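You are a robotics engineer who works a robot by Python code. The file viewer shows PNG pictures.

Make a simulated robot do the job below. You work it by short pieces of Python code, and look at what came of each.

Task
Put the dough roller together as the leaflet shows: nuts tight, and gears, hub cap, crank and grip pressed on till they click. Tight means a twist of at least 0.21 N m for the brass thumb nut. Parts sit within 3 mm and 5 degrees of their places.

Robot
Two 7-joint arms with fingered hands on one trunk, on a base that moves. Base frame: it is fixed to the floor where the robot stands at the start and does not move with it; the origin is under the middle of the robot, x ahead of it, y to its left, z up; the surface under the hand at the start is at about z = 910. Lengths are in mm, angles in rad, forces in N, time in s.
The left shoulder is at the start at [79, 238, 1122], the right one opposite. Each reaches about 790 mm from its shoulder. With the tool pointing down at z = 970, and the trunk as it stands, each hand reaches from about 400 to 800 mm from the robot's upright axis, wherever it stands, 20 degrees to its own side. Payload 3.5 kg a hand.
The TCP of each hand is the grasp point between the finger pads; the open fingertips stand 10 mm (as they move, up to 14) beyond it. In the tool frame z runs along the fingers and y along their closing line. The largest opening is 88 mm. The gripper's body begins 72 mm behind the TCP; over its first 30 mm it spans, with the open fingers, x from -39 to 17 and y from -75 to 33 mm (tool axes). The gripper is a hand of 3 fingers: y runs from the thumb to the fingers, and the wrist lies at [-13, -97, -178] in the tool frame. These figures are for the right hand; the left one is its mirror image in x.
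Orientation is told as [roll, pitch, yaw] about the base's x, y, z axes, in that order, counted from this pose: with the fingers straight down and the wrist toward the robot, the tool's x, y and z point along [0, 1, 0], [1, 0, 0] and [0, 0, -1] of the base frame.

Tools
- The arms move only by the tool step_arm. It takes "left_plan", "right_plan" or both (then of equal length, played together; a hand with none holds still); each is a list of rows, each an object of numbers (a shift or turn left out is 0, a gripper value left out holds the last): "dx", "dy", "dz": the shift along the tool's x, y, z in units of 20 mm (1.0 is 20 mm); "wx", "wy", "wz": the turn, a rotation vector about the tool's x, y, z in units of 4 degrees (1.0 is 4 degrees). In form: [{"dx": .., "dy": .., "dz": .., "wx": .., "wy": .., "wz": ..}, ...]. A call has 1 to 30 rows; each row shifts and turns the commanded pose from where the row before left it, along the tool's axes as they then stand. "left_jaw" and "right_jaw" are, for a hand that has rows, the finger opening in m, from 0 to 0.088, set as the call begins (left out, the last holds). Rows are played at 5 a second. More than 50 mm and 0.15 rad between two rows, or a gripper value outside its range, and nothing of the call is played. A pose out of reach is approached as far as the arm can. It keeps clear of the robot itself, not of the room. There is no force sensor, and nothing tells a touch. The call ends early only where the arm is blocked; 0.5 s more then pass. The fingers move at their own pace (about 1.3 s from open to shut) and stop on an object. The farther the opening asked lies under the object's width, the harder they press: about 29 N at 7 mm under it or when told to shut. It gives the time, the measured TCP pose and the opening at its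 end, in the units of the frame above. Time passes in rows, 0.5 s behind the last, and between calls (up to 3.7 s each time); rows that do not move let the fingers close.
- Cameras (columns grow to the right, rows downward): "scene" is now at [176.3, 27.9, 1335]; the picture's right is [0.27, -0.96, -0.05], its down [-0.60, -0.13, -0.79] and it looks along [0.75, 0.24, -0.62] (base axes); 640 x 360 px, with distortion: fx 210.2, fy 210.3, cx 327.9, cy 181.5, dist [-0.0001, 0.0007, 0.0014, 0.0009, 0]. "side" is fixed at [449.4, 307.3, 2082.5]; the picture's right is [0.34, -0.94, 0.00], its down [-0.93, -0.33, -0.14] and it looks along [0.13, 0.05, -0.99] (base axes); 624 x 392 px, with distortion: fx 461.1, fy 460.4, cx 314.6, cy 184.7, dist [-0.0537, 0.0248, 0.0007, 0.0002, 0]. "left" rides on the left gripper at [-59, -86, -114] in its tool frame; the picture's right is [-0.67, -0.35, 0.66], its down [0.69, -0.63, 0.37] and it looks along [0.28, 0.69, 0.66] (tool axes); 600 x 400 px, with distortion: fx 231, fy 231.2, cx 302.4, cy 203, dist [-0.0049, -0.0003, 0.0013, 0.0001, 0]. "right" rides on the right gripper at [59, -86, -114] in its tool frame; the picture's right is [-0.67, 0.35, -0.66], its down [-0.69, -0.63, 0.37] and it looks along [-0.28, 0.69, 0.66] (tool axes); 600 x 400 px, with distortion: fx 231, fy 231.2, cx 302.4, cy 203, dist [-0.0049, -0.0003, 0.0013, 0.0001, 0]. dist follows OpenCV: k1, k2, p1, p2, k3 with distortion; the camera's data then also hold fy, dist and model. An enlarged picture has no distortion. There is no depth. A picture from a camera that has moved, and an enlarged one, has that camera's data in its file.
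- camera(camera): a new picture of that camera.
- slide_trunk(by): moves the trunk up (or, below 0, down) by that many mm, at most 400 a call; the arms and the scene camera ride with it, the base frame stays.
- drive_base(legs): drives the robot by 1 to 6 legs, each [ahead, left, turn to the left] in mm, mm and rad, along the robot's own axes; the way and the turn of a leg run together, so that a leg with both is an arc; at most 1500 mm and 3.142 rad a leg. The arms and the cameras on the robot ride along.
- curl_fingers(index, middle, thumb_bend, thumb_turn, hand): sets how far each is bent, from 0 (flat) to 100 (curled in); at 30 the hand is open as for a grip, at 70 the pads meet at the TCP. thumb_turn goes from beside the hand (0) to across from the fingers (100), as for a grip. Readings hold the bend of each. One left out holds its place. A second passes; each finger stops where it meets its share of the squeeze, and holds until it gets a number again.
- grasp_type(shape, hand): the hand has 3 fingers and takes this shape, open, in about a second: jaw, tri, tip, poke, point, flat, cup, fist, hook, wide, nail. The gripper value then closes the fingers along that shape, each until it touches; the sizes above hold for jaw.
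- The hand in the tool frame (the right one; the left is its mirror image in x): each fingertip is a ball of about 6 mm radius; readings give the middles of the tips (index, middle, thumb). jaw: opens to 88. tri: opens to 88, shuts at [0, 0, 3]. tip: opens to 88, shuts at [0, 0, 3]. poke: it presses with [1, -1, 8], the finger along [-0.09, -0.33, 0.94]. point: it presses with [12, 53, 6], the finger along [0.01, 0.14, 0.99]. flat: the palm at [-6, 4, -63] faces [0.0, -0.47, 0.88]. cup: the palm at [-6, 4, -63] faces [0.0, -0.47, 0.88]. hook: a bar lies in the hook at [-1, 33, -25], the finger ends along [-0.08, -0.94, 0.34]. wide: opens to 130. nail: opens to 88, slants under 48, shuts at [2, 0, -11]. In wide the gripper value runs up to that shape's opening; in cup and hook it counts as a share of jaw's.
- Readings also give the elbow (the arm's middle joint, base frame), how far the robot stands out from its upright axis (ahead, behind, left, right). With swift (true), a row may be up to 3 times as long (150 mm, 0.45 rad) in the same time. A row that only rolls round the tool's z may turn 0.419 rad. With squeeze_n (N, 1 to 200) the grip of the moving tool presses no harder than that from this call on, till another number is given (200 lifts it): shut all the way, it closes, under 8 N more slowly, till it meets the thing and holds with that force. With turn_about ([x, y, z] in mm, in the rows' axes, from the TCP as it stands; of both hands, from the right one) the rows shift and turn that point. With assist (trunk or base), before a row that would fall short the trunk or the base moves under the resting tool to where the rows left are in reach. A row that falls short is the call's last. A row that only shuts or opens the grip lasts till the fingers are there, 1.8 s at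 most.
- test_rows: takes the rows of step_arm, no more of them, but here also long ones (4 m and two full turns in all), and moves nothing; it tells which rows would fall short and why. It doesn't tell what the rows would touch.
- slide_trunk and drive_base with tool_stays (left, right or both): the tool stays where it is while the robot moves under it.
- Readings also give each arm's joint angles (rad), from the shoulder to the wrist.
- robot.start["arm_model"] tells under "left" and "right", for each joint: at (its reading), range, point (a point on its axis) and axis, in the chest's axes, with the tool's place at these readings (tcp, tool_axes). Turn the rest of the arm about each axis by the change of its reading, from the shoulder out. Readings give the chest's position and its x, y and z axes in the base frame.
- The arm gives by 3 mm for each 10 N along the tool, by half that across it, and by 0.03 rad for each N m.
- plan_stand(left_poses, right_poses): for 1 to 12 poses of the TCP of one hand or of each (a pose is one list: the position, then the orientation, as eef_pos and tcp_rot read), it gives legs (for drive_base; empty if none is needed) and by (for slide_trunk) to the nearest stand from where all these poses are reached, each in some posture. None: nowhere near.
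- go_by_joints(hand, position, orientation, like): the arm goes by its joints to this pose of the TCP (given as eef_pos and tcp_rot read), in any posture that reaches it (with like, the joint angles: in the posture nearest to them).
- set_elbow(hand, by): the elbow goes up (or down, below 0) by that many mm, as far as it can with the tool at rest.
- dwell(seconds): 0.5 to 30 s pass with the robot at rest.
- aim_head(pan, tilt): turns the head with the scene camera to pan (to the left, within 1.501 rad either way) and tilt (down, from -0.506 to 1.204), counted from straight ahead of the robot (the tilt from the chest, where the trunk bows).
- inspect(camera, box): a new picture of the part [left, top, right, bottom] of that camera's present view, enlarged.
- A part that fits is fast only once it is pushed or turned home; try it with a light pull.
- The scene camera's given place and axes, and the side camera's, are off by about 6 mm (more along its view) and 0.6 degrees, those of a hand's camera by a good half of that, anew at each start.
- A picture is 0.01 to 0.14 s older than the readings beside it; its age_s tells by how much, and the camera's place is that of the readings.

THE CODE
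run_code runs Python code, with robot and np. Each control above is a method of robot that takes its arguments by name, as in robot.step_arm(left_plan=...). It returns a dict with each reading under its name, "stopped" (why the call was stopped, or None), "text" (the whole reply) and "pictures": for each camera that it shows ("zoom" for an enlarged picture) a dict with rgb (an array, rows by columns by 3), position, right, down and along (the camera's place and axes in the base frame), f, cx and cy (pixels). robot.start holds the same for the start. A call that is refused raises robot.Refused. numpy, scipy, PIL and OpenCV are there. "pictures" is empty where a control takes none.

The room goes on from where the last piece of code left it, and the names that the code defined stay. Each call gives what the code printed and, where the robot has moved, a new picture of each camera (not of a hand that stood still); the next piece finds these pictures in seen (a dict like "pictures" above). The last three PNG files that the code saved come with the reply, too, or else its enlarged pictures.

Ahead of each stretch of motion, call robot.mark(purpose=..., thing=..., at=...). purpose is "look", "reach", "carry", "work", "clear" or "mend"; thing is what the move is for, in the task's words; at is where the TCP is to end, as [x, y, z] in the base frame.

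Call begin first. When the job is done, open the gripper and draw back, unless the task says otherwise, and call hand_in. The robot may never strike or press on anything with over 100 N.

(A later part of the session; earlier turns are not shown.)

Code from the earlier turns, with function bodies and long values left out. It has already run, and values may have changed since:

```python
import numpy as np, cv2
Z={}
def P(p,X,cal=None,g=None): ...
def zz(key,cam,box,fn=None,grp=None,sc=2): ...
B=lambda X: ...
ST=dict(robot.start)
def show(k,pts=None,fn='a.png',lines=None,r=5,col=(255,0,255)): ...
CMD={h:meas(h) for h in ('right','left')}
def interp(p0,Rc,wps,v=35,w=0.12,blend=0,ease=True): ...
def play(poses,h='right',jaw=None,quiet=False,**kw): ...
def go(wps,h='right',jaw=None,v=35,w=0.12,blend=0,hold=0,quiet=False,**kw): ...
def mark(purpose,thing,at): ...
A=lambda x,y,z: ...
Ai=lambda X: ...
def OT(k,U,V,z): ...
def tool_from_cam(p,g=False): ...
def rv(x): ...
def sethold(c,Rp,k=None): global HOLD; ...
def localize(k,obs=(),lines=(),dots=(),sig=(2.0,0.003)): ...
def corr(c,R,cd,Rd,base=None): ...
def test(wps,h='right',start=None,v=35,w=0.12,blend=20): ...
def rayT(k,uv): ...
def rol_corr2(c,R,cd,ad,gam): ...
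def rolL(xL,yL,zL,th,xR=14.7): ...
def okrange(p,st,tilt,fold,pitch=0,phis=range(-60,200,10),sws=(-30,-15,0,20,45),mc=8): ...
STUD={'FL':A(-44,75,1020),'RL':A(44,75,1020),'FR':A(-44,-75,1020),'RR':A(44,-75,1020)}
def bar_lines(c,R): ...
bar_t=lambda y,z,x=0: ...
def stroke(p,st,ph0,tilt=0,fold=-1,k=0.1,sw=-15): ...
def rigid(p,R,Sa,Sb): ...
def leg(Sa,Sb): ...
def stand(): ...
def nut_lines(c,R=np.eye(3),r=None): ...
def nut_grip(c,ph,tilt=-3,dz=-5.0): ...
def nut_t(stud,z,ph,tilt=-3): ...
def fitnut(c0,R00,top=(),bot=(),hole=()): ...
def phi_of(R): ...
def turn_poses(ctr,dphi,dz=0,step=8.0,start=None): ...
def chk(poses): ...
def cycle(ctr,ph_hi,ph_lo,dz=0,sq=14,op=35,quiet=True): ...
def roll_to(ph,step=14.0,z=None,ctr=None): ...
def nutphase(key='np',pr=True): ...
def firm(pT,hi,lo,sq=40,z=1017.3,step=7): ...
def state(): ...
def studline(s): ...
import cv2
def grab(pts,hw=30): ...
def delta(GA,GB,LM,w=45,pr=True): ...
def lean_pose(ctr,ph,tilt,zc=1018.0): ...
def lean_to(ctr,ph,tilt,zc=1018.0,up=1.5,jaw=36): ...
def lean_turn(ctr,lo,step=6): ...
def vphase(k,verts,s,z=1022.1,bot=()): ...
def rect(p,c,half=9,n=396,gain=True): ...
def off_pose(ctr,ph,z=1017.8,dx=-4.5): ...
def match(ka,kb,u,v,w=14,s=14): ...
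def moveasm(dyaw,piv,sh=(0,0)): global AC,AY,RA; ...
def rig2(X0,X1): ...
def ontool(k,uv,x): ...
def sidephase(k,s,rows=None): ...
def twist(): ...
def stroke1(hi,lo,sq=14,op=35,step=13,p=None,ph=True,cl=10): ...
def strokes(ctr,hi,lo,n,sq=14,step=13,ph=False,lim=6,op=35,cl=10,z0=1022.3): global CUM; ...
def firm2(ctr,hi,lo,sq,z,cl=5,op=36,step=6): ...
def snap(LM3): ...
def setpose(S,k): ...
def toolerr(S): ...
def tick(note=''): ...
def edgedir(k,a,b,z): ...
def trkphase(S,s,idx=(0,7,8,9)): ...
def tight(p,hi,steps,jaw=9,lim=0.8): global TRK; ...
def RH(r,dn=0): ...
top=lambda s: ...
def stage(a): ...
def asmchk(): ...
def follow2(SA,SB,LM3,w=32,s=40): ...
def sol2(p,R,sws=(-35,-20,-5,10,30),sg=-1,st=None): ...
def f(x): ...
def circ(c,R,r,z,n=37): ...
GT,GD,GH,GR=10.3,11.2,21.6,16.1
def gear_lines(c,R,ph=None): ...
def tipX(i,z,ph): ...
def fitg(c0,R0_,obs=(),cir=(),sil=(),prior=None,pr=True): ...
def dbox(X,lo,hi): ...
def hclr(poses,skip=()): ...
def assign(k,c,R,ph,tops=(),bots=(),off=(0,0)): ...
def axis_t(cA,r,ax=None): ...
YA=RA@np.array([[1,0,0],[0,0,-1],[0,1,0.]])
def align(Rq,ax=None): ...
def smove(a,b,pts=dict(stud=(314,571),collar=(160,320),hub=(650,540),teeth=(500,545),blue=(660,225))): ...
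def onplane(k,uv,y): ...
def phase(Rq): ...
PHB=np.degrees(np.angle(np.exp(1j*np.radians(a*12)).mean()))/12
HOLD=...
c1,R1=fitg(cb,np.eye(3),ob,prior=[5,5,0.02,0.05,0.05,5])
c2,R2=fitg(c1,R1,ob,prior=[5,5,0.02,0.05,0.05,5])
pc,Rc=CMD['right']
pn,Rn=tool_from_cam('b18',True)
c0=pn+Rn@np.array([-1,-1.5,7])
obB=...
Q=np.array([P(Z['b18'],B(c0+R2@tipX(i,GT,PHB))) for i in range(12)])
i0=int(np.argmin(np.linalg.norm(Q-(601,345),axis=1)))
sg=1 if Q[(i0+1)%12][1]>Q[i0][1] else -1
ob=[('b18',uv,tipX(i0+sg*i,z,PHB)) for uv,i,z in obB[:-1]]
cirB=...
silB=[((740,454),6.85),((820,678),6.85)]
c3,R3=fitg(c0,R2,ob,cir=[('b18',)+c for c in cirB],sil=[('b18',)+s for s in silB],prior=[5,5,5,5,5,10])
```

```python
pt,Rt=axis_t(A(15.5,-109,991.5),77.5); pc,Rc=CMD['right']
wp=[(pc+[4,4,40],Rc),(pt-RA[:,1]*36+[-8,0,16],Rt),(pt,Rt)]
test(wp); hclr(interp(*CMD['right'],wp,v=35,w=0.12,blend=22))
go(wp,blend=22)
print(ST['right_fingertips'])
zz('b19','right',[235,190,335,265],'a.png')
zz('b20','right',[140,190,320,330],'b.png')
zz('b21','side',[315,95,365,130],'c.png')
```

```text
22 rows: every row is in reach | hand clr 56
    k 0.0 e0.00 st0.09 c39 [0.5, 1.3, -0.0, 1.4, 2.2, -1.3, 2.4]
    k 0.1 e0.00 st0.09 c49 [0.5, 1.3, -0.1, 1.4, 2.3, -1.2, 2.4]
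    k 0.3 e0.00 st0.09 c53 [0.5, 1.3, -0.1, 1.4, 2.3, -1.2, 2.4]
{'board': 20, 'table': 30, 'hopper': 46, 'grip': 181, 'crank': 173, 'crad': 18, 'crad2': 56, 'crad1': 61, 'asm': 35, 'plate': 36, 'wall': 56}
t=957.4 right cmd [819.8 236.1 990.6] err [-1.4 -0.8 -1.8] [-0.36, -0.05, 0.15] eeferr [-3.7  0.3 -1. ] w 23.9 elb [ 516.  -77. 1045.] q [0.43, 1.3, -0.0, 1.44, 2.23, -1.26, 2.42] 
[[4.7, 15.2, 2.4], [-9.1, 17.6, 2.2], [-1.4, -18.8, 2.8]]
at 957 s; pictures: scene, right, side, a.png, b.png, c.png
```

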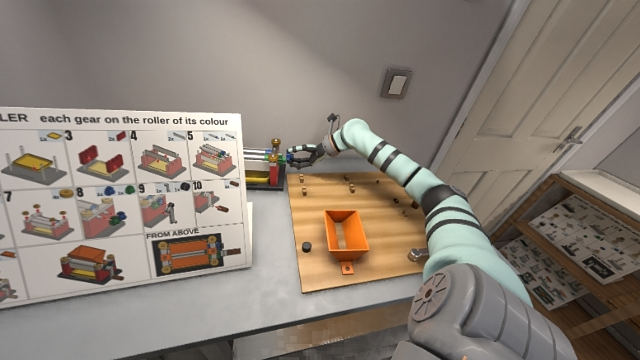

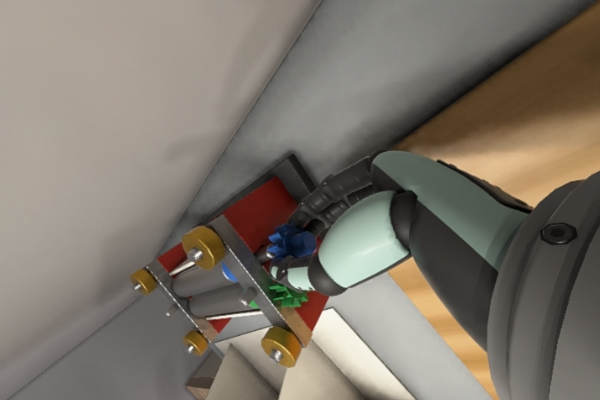

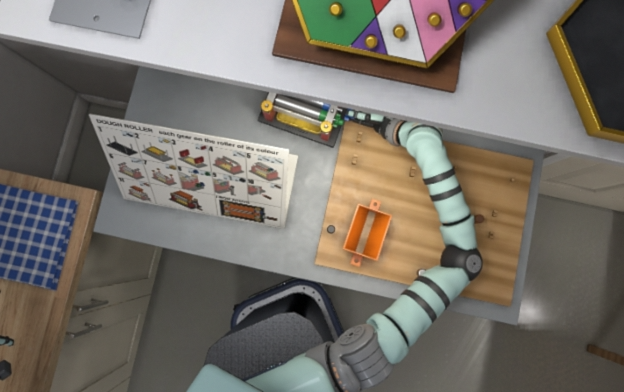

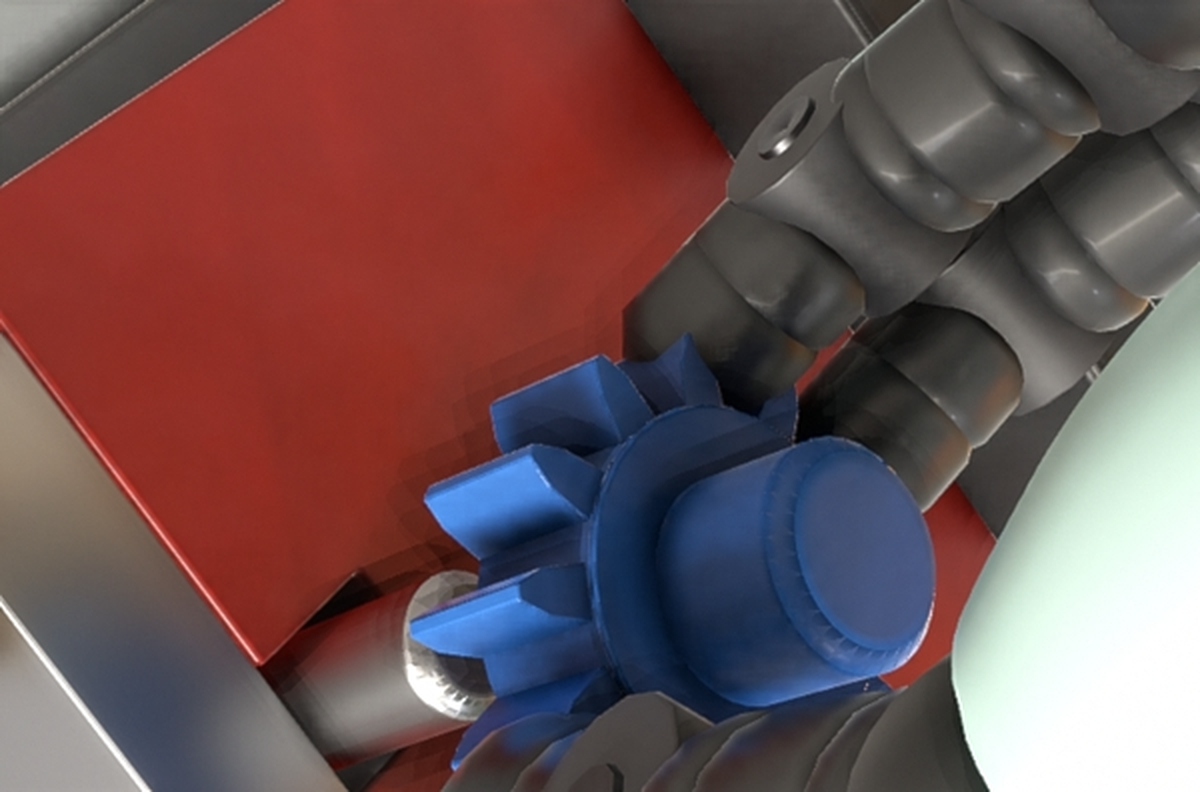

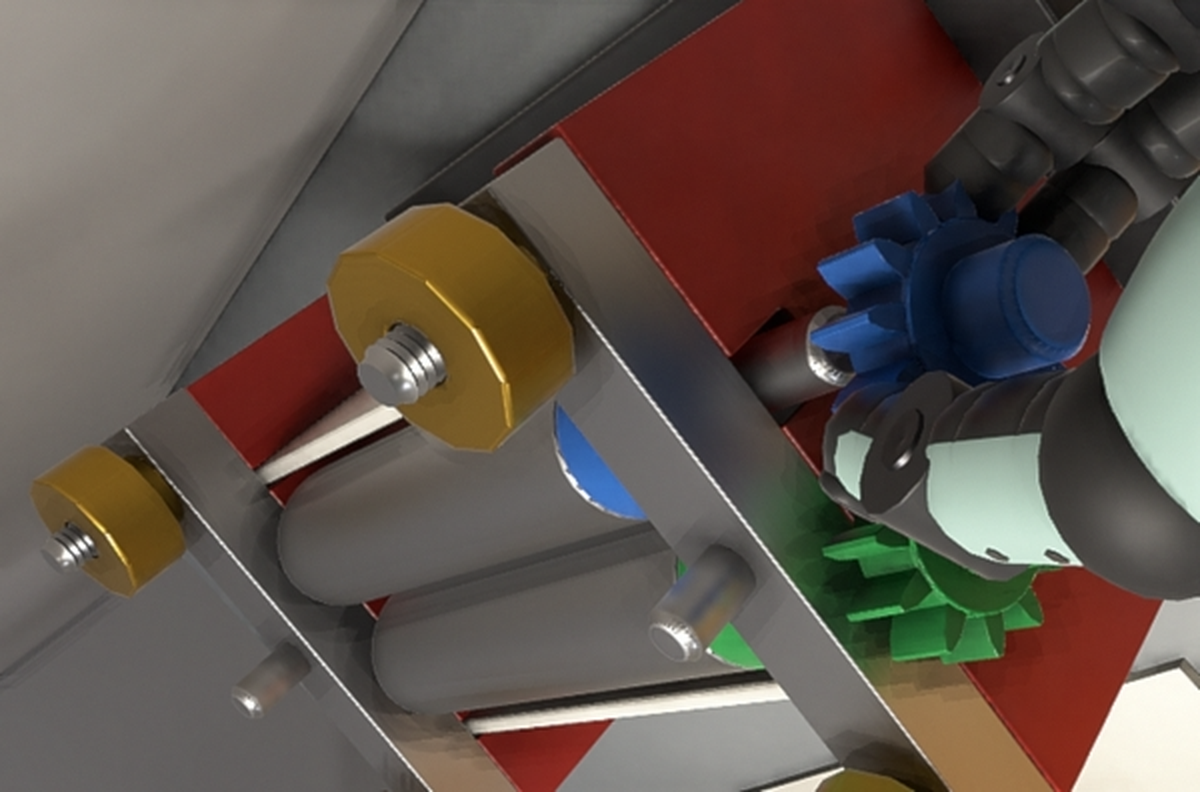

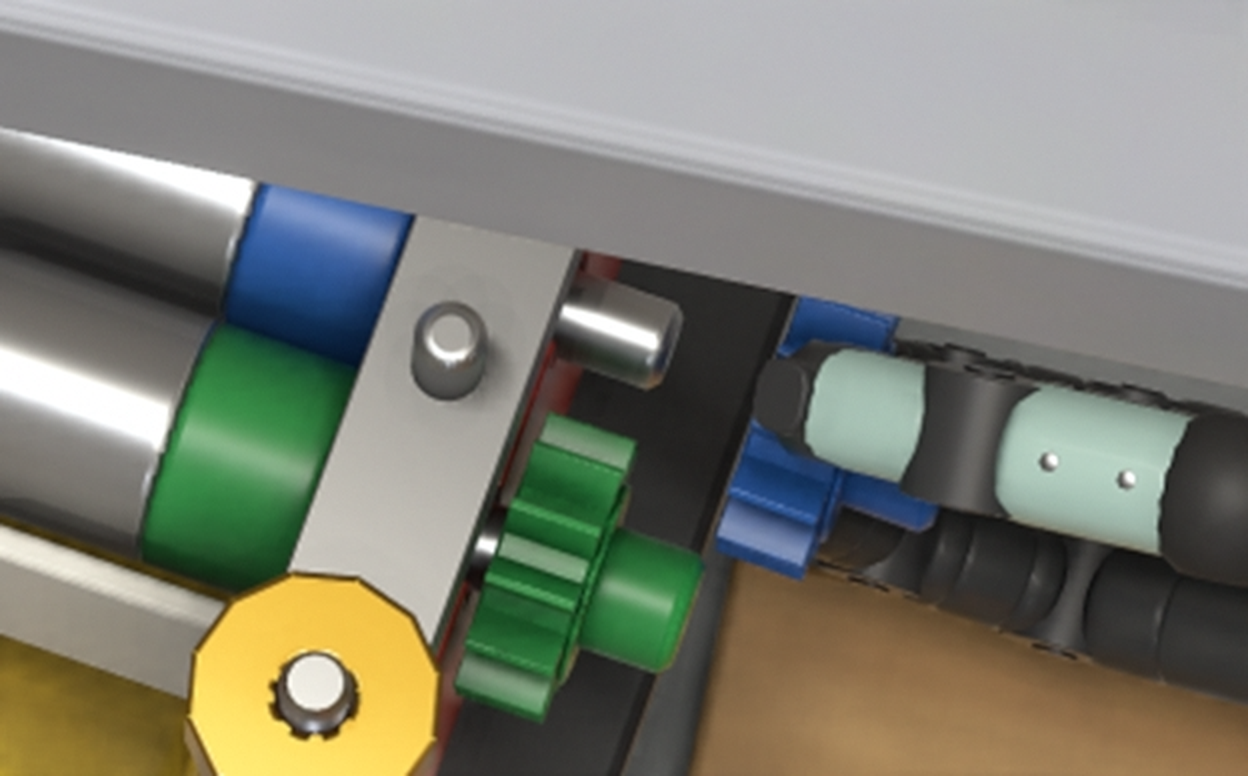

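```python
print(STUD)
obs=[('b20',(557,125),A(55,-84.3,997.6)),('b20',(378,380),np.r_[STUD['RR'][:2],1027.6]),('b20',(51,556),np.r_[STUD['RL'][:2],1027.6]),('b20',(668,640),A(0,-74.6,1019.6)),('b20',(245,702),A(1,76,1019.6))]
localize('b20',obs)
axl=lambda x,y,z=991.2,r=4.85:[circ(A(x,y,z),YA,r,0),circ(A(x,y,z),YA,r,-1.5),circ(A(x,y,z),YA,r,-12)]
print(YA)
show('b20',[B(o[2]) for o in obs],'b.png',axl(14.8,-97.1)+gear_lines(A(-14.7,-86.4,990.9),YA,-5))
pn,Rn=tool_from_cam('b19',True); c0=pn+Rn@HOLD[0]; Rq=Rn@HOLD[1]; print(Ai(c0))
show('b19',None,'a.png',axl(14.8,-97.1)+gear_lines(c0,Rq,0))
show('b21',None,'c.png',axl(14.8,-97.1)+gear_lines(c0,Rq,0)+gear_lines(A(-14.7,-86.4,990.9),YA,-5))
```

```text
{'FL': array([ 784.8,  434.4, 1020. ]), 'RL': array([ 872. ,  422.7, 1020. ]), 'FR': array([ 764.9,  285.7, 1020. ]), 'RR': array([ 852.1,  274. , 1020. ])}
loc [-2.   5.4 -2. ] [0.26, -0.19, 0.15] res [ 2.  4. -4. -0. -1.  1.  2. -4. -0. -0.]
[[ 1.   0.  -0.1]
 [-0.1  0.  -1. ]
 [ 0.   1.   0. ]]
[  11.5 -104.4  988.1]
at 957 s; pictures: b.png, a.png, c.png
```

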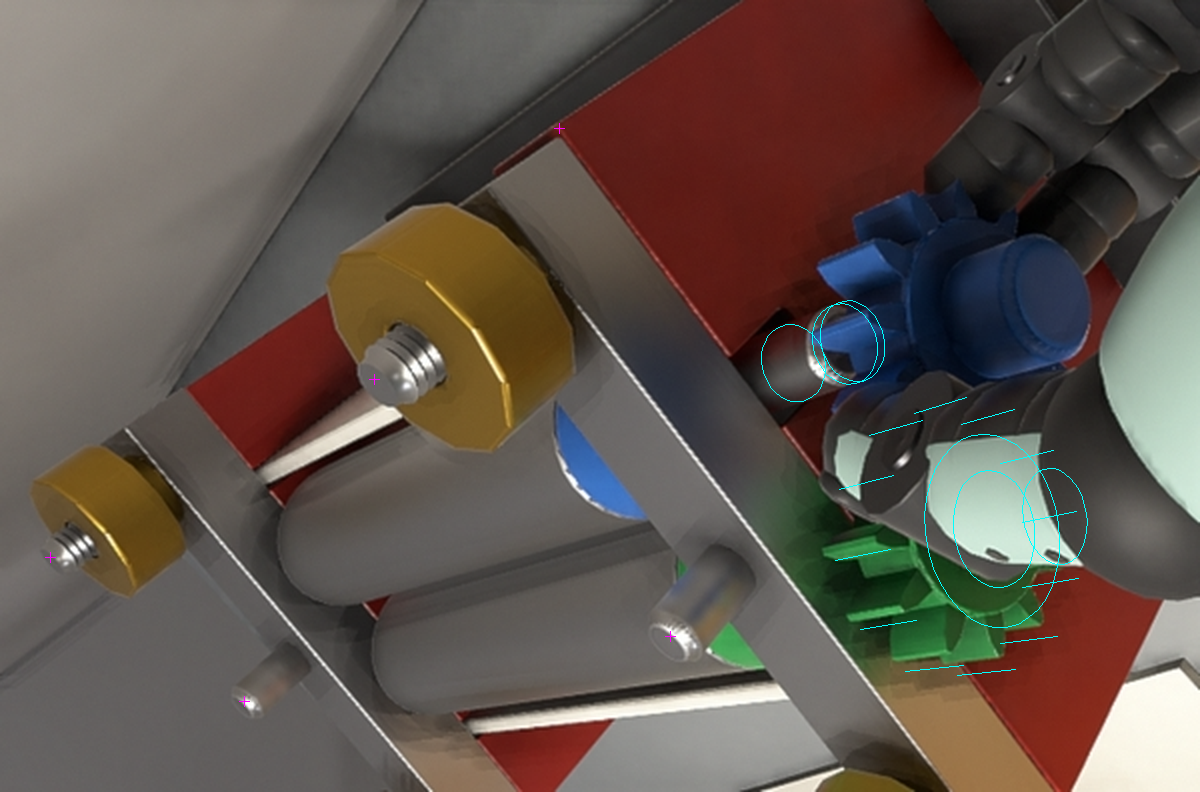

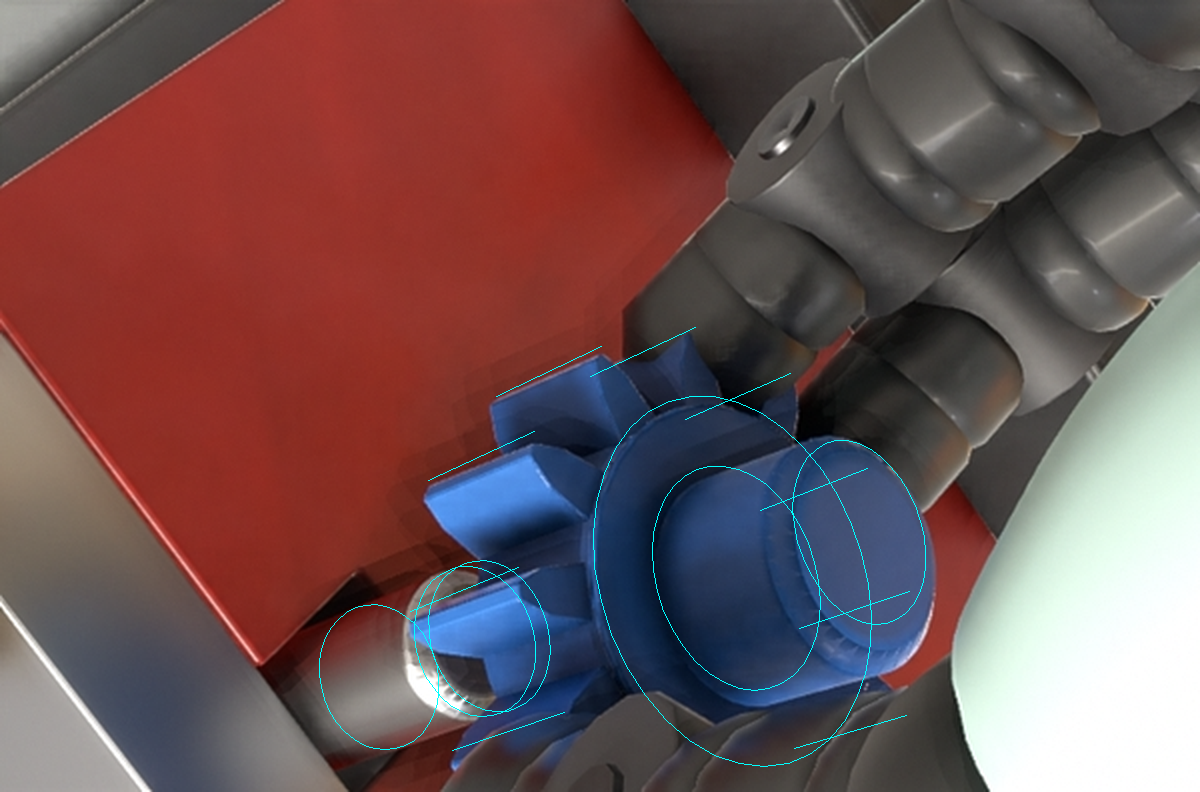

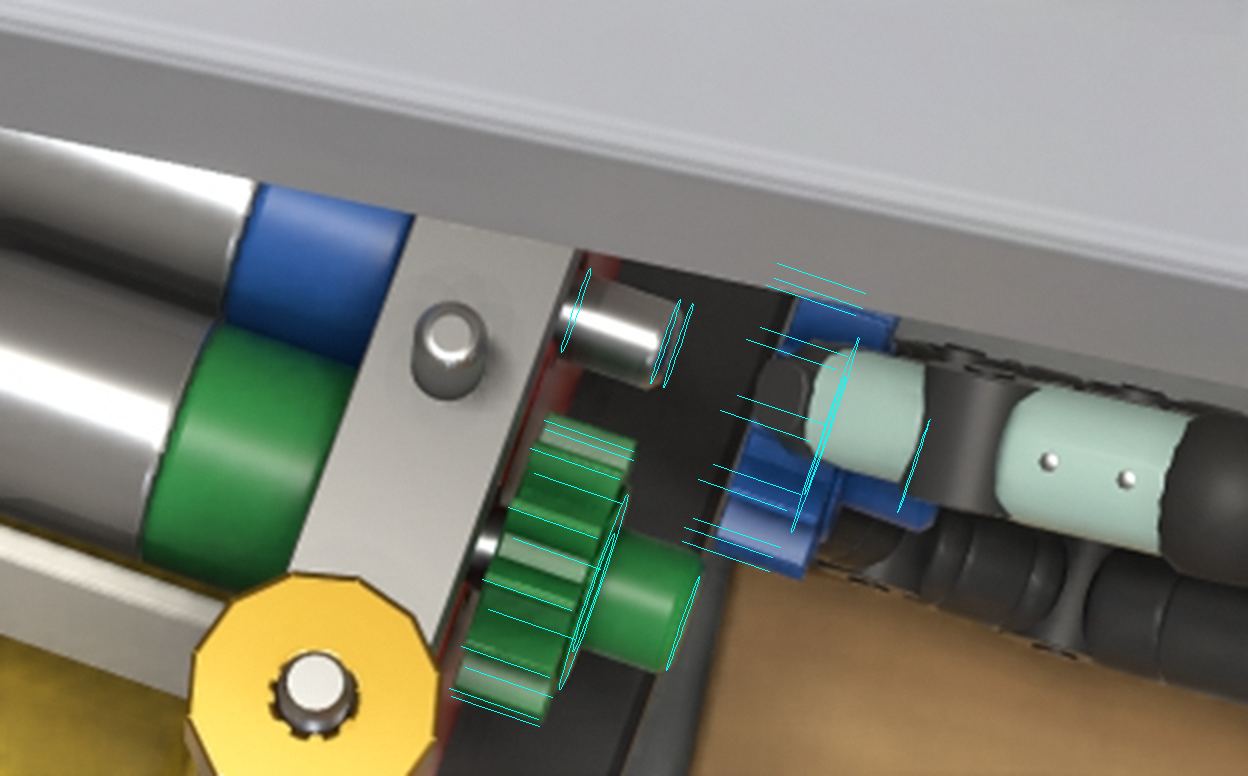

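```python
cG=A(-14.6,-86.6,990.9)
og=assign('b20',cG,YA,-5,[(861,540),(902,596),(944,660),(1003,655),(1043,622)],[(822,550),(848,615),(893,658)],off=(-13,-11))
print([np.round(np.degrees(np.arctan2(o[2][1],o[2][0]))) for o in og])
obs2=obs+[(k,uv,cG+YA@X) for k,uv,X in og]
localize('b20',obs2,sig=(3,0.004))
show('b20',[B(o[2]) for o in obs],'b.png',axl(14.8,-96.3)+gear_lines(cG,YA,-5))
pn,Rn=tool_from_cam('b19',True); c0=pn+Rn@HOLD[0]; Rq=Rn@HOLD[1]; print(Ai(c0))
ob=assign('b19',c0,Rq,0,[(597,357),(689,334),(533,446),(518,582)],[(490,406),(425,495),(411,629),(451,767)],off=(0,14))
cirB=[((592,570),11.3,GD),((700,406),11.3,GD),((640,430),11.3,GD),((612,660),11.3,GD),((657,570),6.85,GD),((700,675),6.85,GD)]
silB=[((740,465),6.85),((820,692),6.85)]
c4,R4=fitg(c0,Rq,ob,cir=[('b19',)+c for c in cirB],sil=[('b19',)+s for s in silB],prior=[5,5,5,3,3,10]); print(Ai(c4),RA.T@R4[:,2],phase(R4))
show('b19',None,'a.png',axl(14.8,-96.3)+gear_lines(c4,R4,0))
show('b21',None,'c.png',axl(14.8,-96.3)+gear_lines(c4,R4,0)+gear_lines(cG,YA,-5))
```

```text
[np.float64(55.0), np.float64(85.0), np.float64(115.0), np.float64(145.0), np.float64(175.0), np.float64(55.0), np.float64(85.0), np.float64(115.0)]
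loc [-2.9  1.5  1. ] [-0.11, -0.06, -0.03] res [ -4.   8.  -4.  -3.   1.   2.  -6. -14.  -1.  -2.  16.  -1.  -0.  12.   4.  -9.  -4.   1.  -3.   2.   2.   1.  -0.   2.  -0.   1.]
[  11.4 -109.1  990.4]
fit [815.1 243.6 992. ] [0.03, -1.03, -0.31] sd [0.05, 0.22, 0.2, 0.21, 0.16, 0.22] res [ 1. -0.  3.  2. -1.  0.  1.  3.  1.  1. -1. -1. -4. -1.  1.  2. -2.  1.  1. -4.  4.  3. -1.  4. -0. -0.  0.  0. -0. -0.]
[  11.3 -110.1  992. ] [-0. -1.  0.] 21.66171241359048
at 957 s; pictures: b.png, a.png, c.png
```

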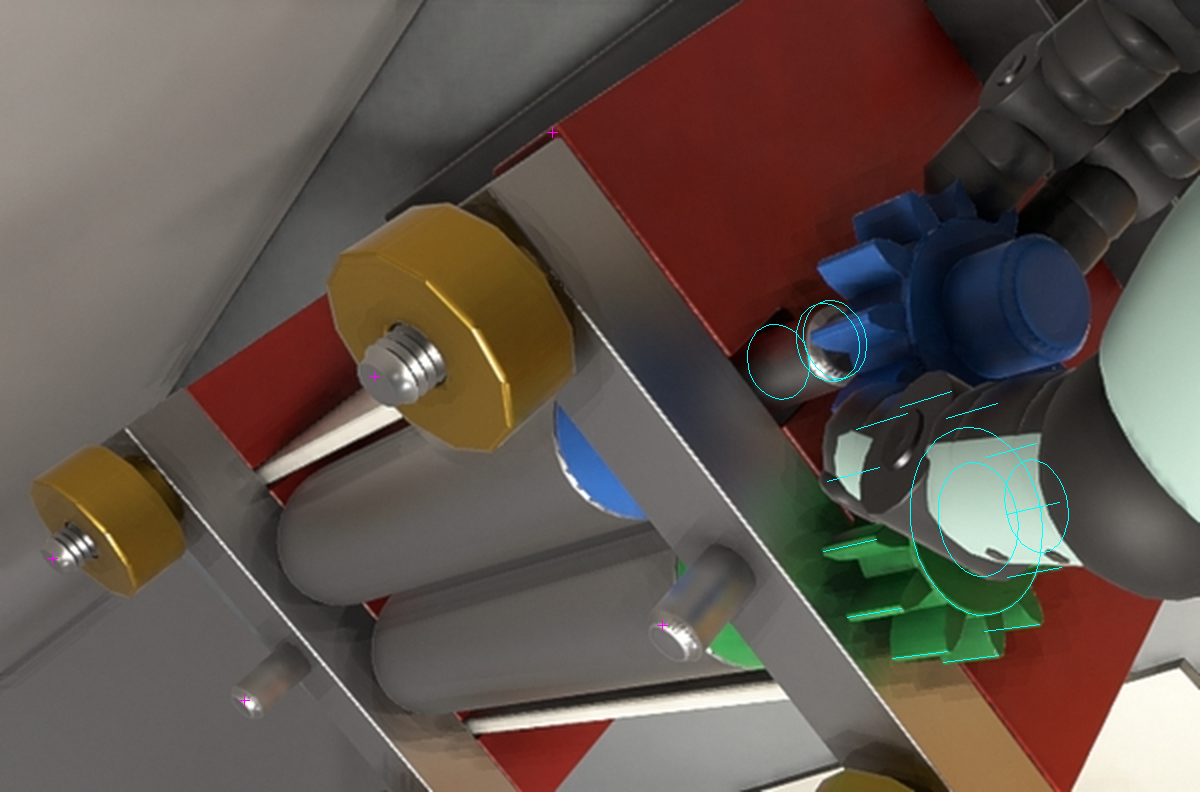

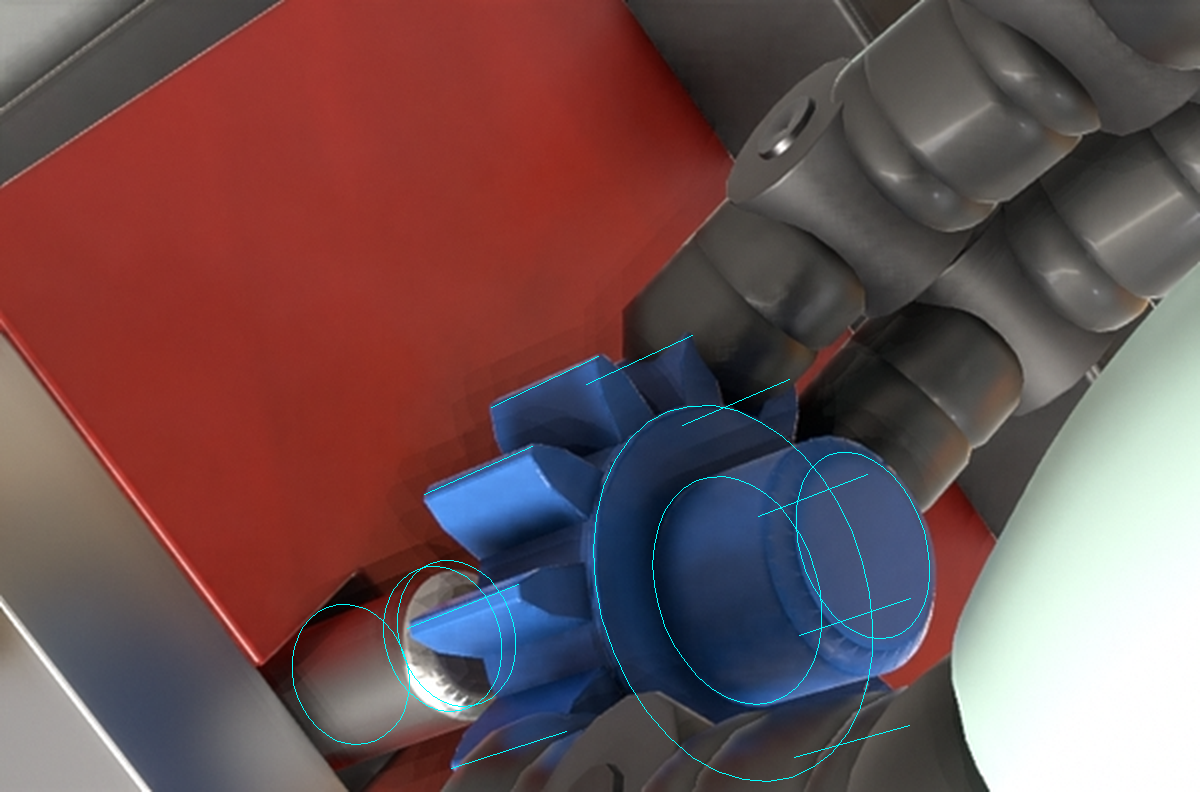

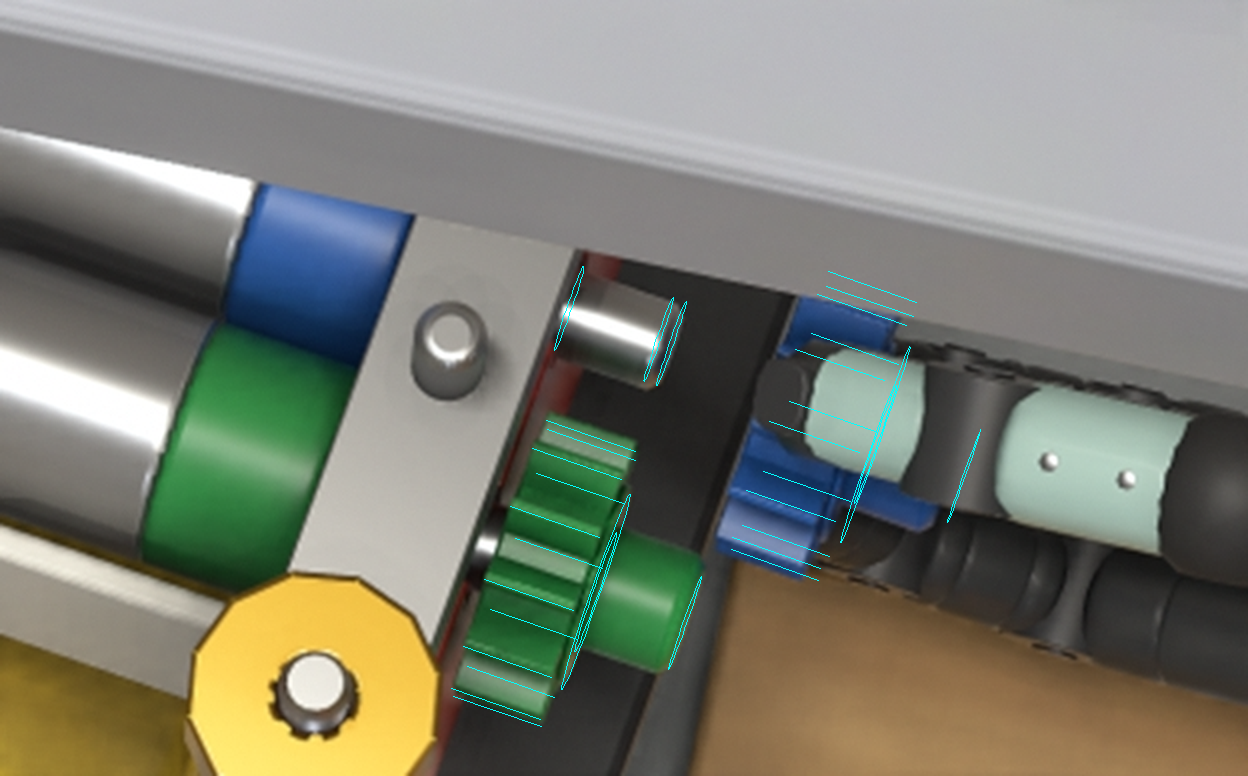

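```python
def reldz(k,uvg,uva,lam,dx,dy):
    o,d1=rayT(k,uvg); o,d2=rayT(k,uva); d1=RA.T@d1/np.linalg.norm(d1); d2=RA.T@d2/np.linalg.norm(d2)
    out=[]
    for i,w in ((0,dx),(1,dy)):
        l2=(lam*d1[i]-w)/d2[i]; out.append((lam*d1-l2*d2).round(1).tolist())
    return out,d2.round(2).tolist()
ca,Ra=fitg(A(14.7,-96.3,991.2),YA,cir=[('b19',uv,4.85,-1.3) for uv in ((404,640),(412,598),(440,573),(412,684),(440,712),(465,720))],sil=[('b19',(340,616),4.85),('b19',(385,745),4.85)],prior=[2,2,2,.1,.1,.1]); print(Ai(ca))
uvg=P(Z['b19'],B(c4)); uva=P(Z['b19'],B(ca)); o,_=rayT('b19',uvg)
print(reldz('b19',uvg,uva,np.linalg.norm(c4-o),-3.5,-11.9))
show('b19',None,'a.png',[circ(ca,Ra,4.85,-1.3),circ(ca,Ra,4.85,-12),circ(ca,Ra,3.6,0)]+gear_lines(c4,R4,0))
```

```text
fit [819.1 257.7 990.1] [-0.05, 0.01, -0.12] sd [0.13, 0.86, 0.61, 0.1, 0.1, 0.1] res [ 3.  1. -2. -2. -2. -2. -0. -4. -1.  0. -1. -1.  0. -1.]
[ 13.5 -95.6 990.1]
([[-3.5, -10.1, -1.5], [-3.0, -11.9, -0.1]], [-0.23, 0.77, -0.6])
at 957 s; pictures: a.png
```

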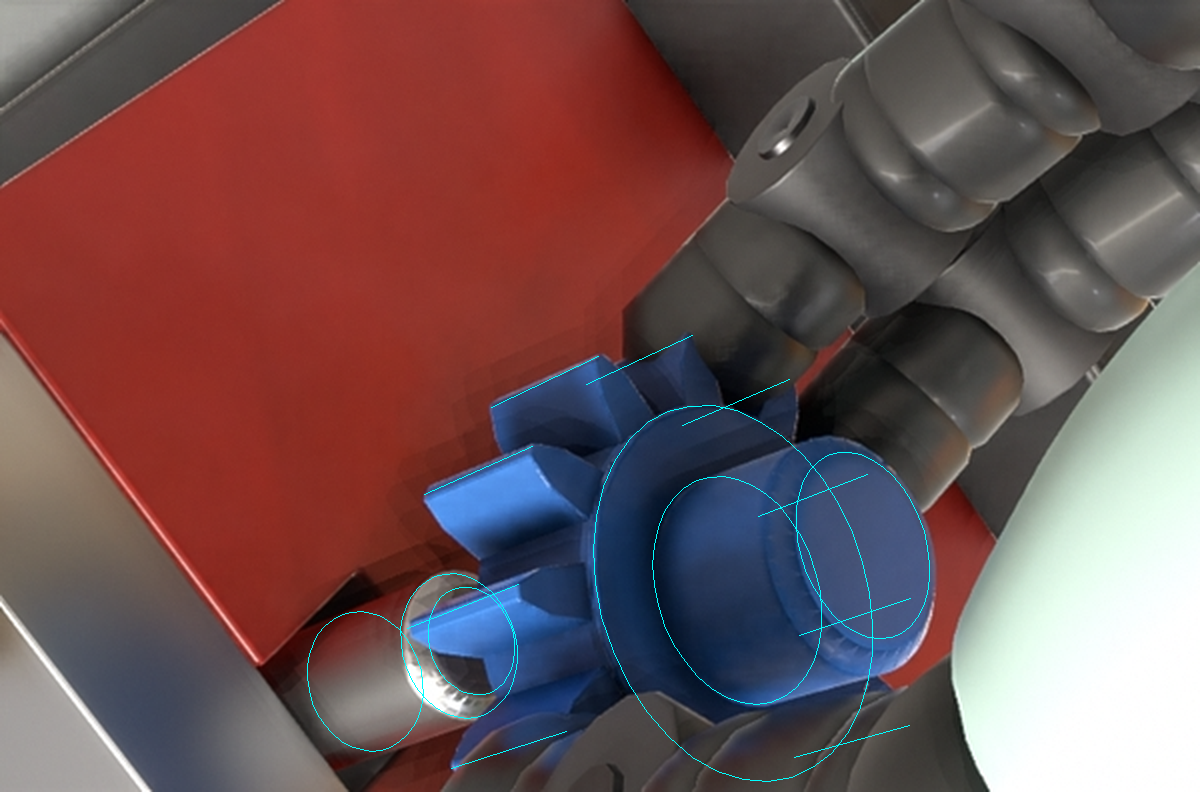

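```python
print((RA.T@R4[:,2]).round(3).tolist())
cg=A(11.3,-108.2,991); Rd=align(R4)
p1,R1_=corr(cg,R4,A(14.5,-103,991.2),Rd); p2,R2_=corr(cg,R4,A(14.5,-98.4,991.2),Rd)
go([(p1,R1_),(p2,R2_)],v=5,blend=1)
zz('b22','right',[235,190,335,265],'a.png'); zz('b23','right',[140,190,320,330],'b.png'); zz('b24','side',[315,95,365,130],'c.png')
```

```text
[-0.003, -1.0, 0.005]
t=958.4 right cmd [824.3 245.4 990.8] err [-0.8 -0.6 -0.2] [-0.23, -0.08, 0.01] eeferr [-3.  -0.4  0.7] w 23.9 elb [ 523.  -65. 1043.] q [0.48, 1.28, -0.04, 1.41, 2.22, -1.26, 2.42]
at 958 s; pictures: scene, right, side, a.png, b.png, c.png
```

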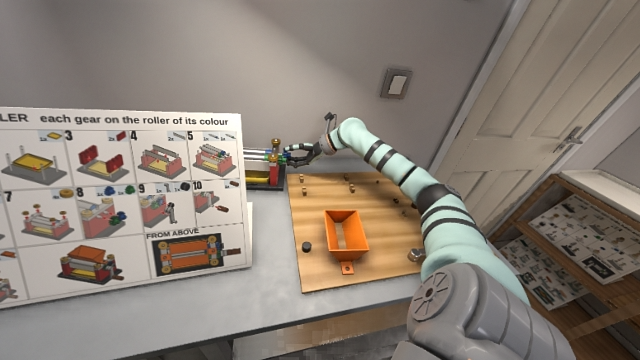

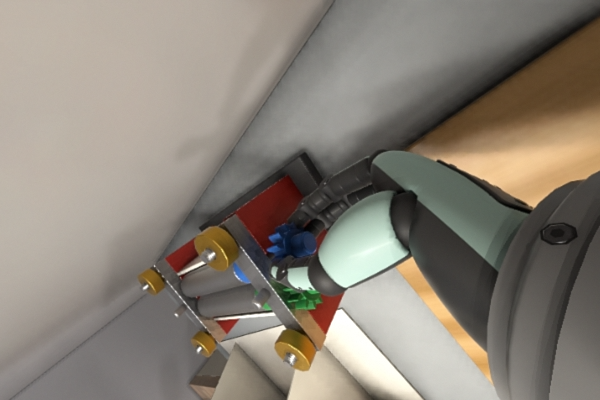

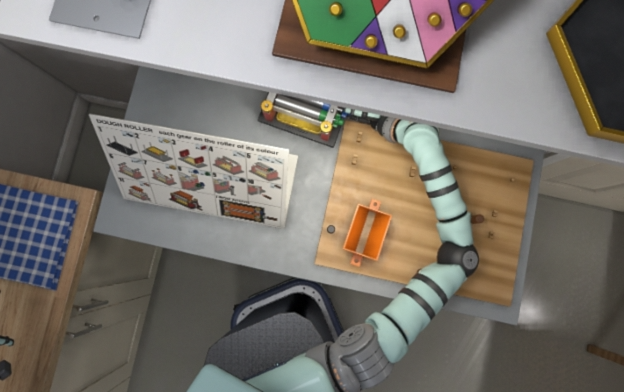

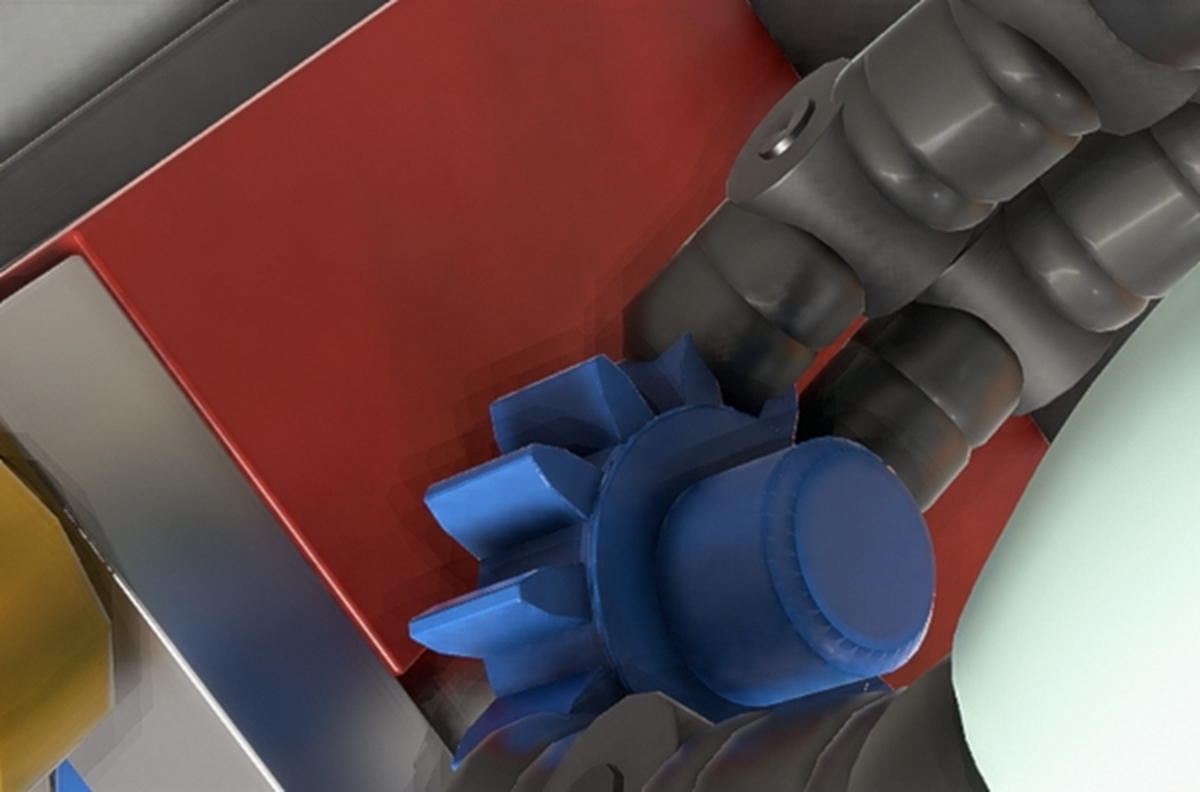

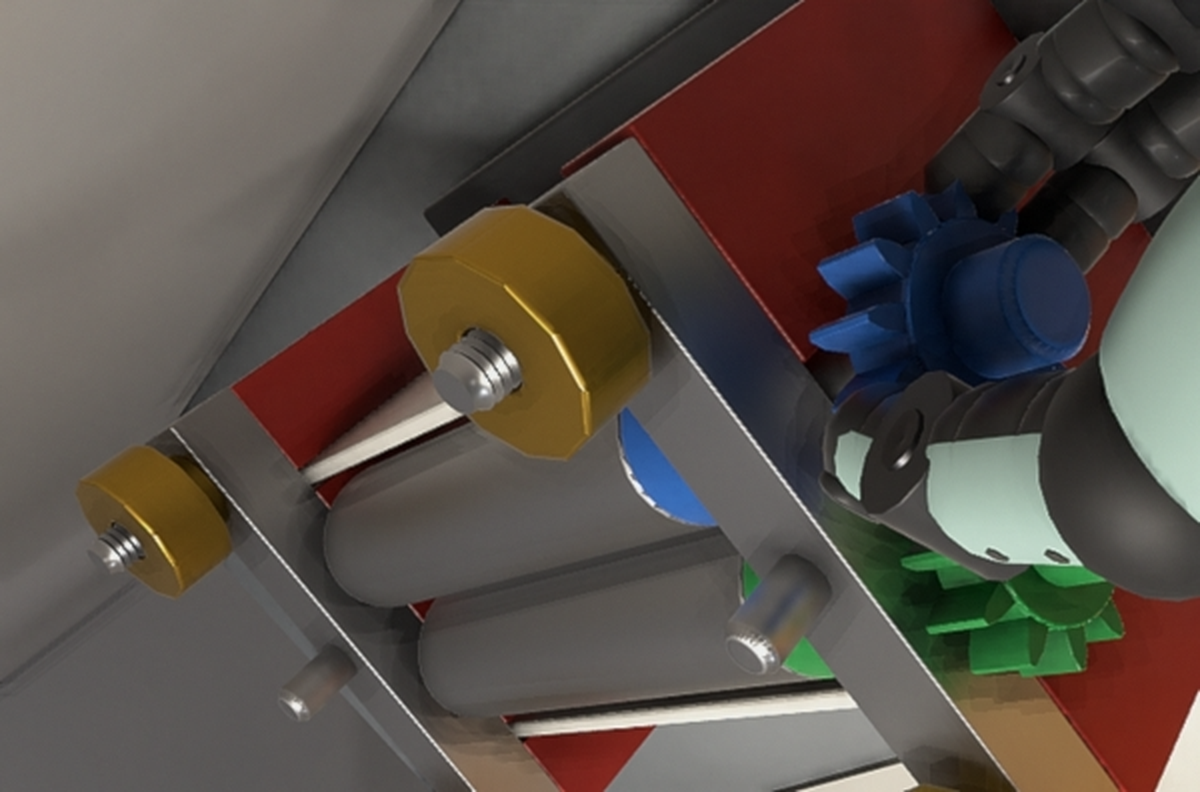

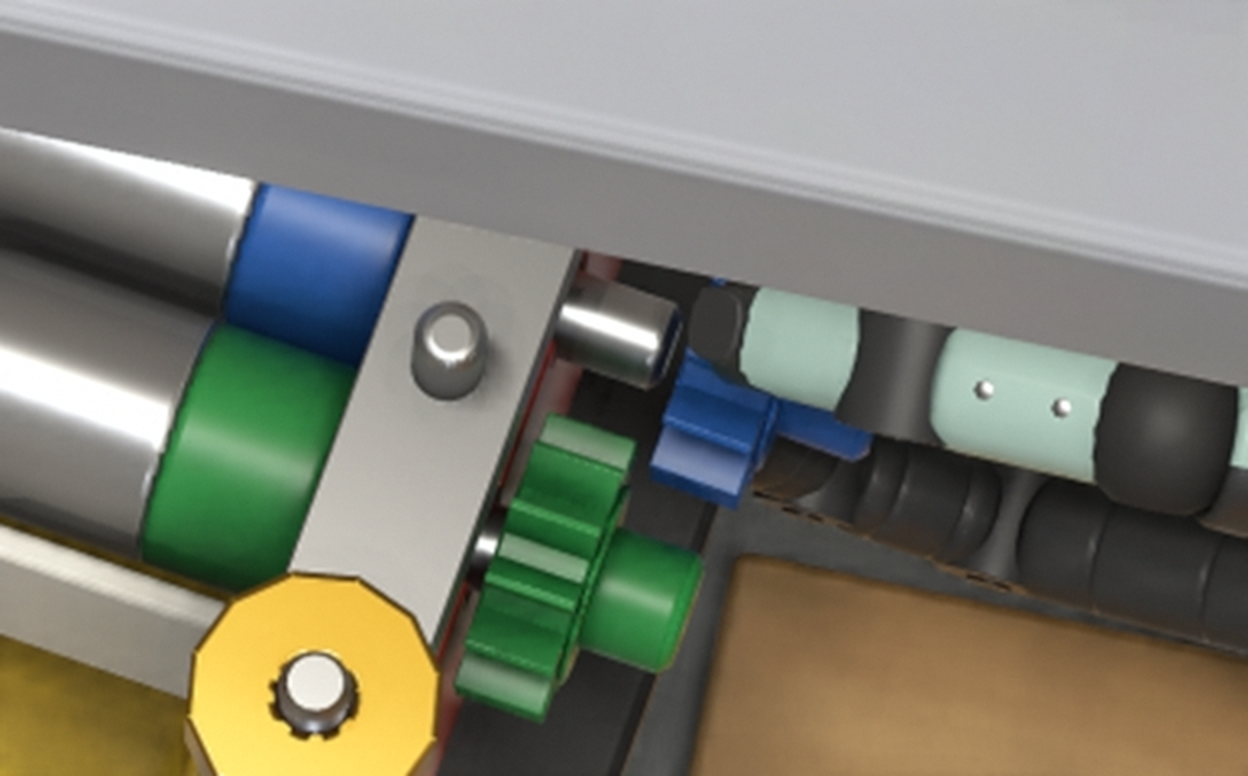

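```python
def campose(k,obs,sig=(3,0.003)):
    localize(k,obs,sig=sig); return tool_from_cam(k,True)
def mv(ka,kb,pts,guess,w=14,s=14):
    "pixel places in kb of points of ka"
    out=[]
    for uv,g in zip(pts,guess):
        A_=Z[ka]['rgb'].astype(np.float32); B_=Z[kb]['rgb'].astype(np.float32); u,v=int(round(uv[0]/2)),int(round(uv[1]/2)); gu,gv=int(round(g[0]/2)),int(round(g[1]/2))
        t=A_[v-w:v+w+1,u-w:u+w+1]; x0,y0=max(0,gu-w-s),max(0,gv-w-s); r=cv2.matchTemplate(B_[y0:gv+w+s+1,x0:gu+w+s+1],t,cv2.TM_CCOEFF_NORMED); _,m,_,l=cv2.minMaxLoc(r)
        dx=dy=0
        if 0<l[0]<r.shape[1]-1: a,b,c=r[l[1],l[0]-1:l[0]+2]; dx=0.5*(a-c)/(a-2*b+c)
        if 0<l[1]<r.shape[0]-1: a,b,c=r[l[1]-1:l[1]+2,l[0]]; dy=0.5*(a-c)/(a-2*b+c)
        out.append((np.array([x0+l[0]+w+dx,y0+l[1]+w+dy])*2+(np.array(uv)-[2*u,2*v]),round(m,2)))
    return out
import cv2
m=mv('b21','b24',[(722,545),(803,570),(930,520)],[(655,472),(738,498),(865,450)]); print(m)
print([ (Ai(OT('b24',*b[0],993))-Ai(OT('b21',*a,993))).round(2).tolist() for a,b in zip([(722,545),(803,570),(930,520)],m)])
pa_=[(557,125),(378,380),(51,556),(668,640),(245,702),(822,550),(848,615),(893,658),(1003,655),(733,356),(187,390)]
gs=[(629,124),(458,388),(99,559),(750,653),(292,706),(902,563),(928,630),(972,672),(1085,668),(806,361),(233,387)]
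m=mv('b20','b23',pa_,gs,w=9,s=6); print(m)
Xs=[o[2] for o in obs]+[cG+YA@og[5][2],cG+YA@og[6][2],cG+YA@og[7][2],cG+YA@og[3][2],A(20,-84.3,997.6),A(55,66,997.6)]
def snap(k,uv,X):
    o,d=rayT(k,uv); return o+d*((X-o)@d)/(d@d)
Xs=[snap('b20',uv,X) for uv,X in zip(pa_,Xs)]
pb,Rb=campose('b23',[('b23',a[0],X) for a,X in zip(m,Xs)],sig=(5,0.004)); pa0,Ra0=tool_from_cam('b20',True)
hb=Ra0.T@(c4-pa0); print(RA.T@((pb+Rb@hb)-c4))
```

```text
[(array([658.7, 474.3]), 0.93), (array([738.6, 499.3]), 0.91), (array([865. , 448.7]), 0.98)]
[[5.21, 9.22, 0.0], [5.17, 9.31, 0.0], [5.22, 9.4, 0.0]]
[(array([629.1, 123.5]), 0.79), (array([456.6, 383.2]), 0.4), (array([ 98.6, 557.5]), 0.95), (array([745.3, 652.8]), 0.97), (array([291.4, 704.3]), 0.98), (array([899.6, 561. ]), 0.92), (array([926.4, 627.7]), 0.96), (array([971.9, 671.6]), 0.98), (array([1085.4,  668.6]), 0.99), (array([809., 364.]), 0.8), (array([232.2, 388.8]), 0.89)]
loc [-2.   0.5  0.8] [-0.07, -0.18, -0.03] res [ 2.  1. -2.  3. -1. -1. -0. -1. -0.  0.  1. -0.  1. -0. -0. -0. -0.  1. -1. -3.  1.  0.]
[4.9 9.3 1.6]
at 958 s; pictures: none, as the robot has not moved
```

```python
pc,Rc=CMD['right']
go([(pc+RA@np.array([-1.6,1.0,-1.4]),Rc)],v=5)
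zz('b25','right',[140,190,320,330],'b.png'); zz('b26','side',[315,95,365,130],'c.png')
def track_gear(kh,ks,kh0='b23',ks0='b24',pts0=None,sp=[(658.7,474.3),(738.6,499.3),(865,448.7)],dsh=(0,0),dss=(0,0)):
    global LASTM
    m=mv(ks0,ks,sp,[np.array(a)+dss for a in sp],s=20); print('side',[(Ai(OT(ks,*b[0],993))-Ai(OT(ks0,*a,993)))[:2].round(2).tolist()+[b[1]] for a,b in zip(sp,m)])
    m=mv(kh0,kh,pts0,[np.array(a)+dsh for a in pts0],w=9,s=12); ob_=[(kh,a[0],X) for a,X in zip(m,Xs) if a[1]>0.85]
    pb,Rb=campose(kh,ob_,sig=(5,0.004)); LASTM=m; print('hand: gear-axle',RA.T@((pb+Rb@hb)-c4)+[-3.2,-11.9,-0.2])
P23=[a[0] for a in m]
track_gear('b25','b26',pts0=P23)
```

```text
t=959.0 right cmd [822.9 246.6 989.4] err [-0.8 -2.3 -0.5] [-0.27, -0.0, -0.05] eeferr [-3.6 -1.9 -0.2] w 23.9 elb [ 519.  -69. 1045.] q [0.47, 1.28, -0.04, 1.42, 2.21, -1.26, 2.42] 
side [[-1.75, 0.11, 0.98], [-1.77, 0.24, 0.99], [-1.83, 0.24, 0.98]]
loc [-2.   1.1  1.6] [-0.1, -0.31, 0.01] res [-0.  3. -1. -1.  0. -0. -0.  0.  1. -0.  1. -0. -0. -0. -0.  1. -1. -2.  1.  1.]
hand: gear-axle [ 0.3 -2.6  0.3]
at 959 s; pictures: scene, side, b.png, c.png
```

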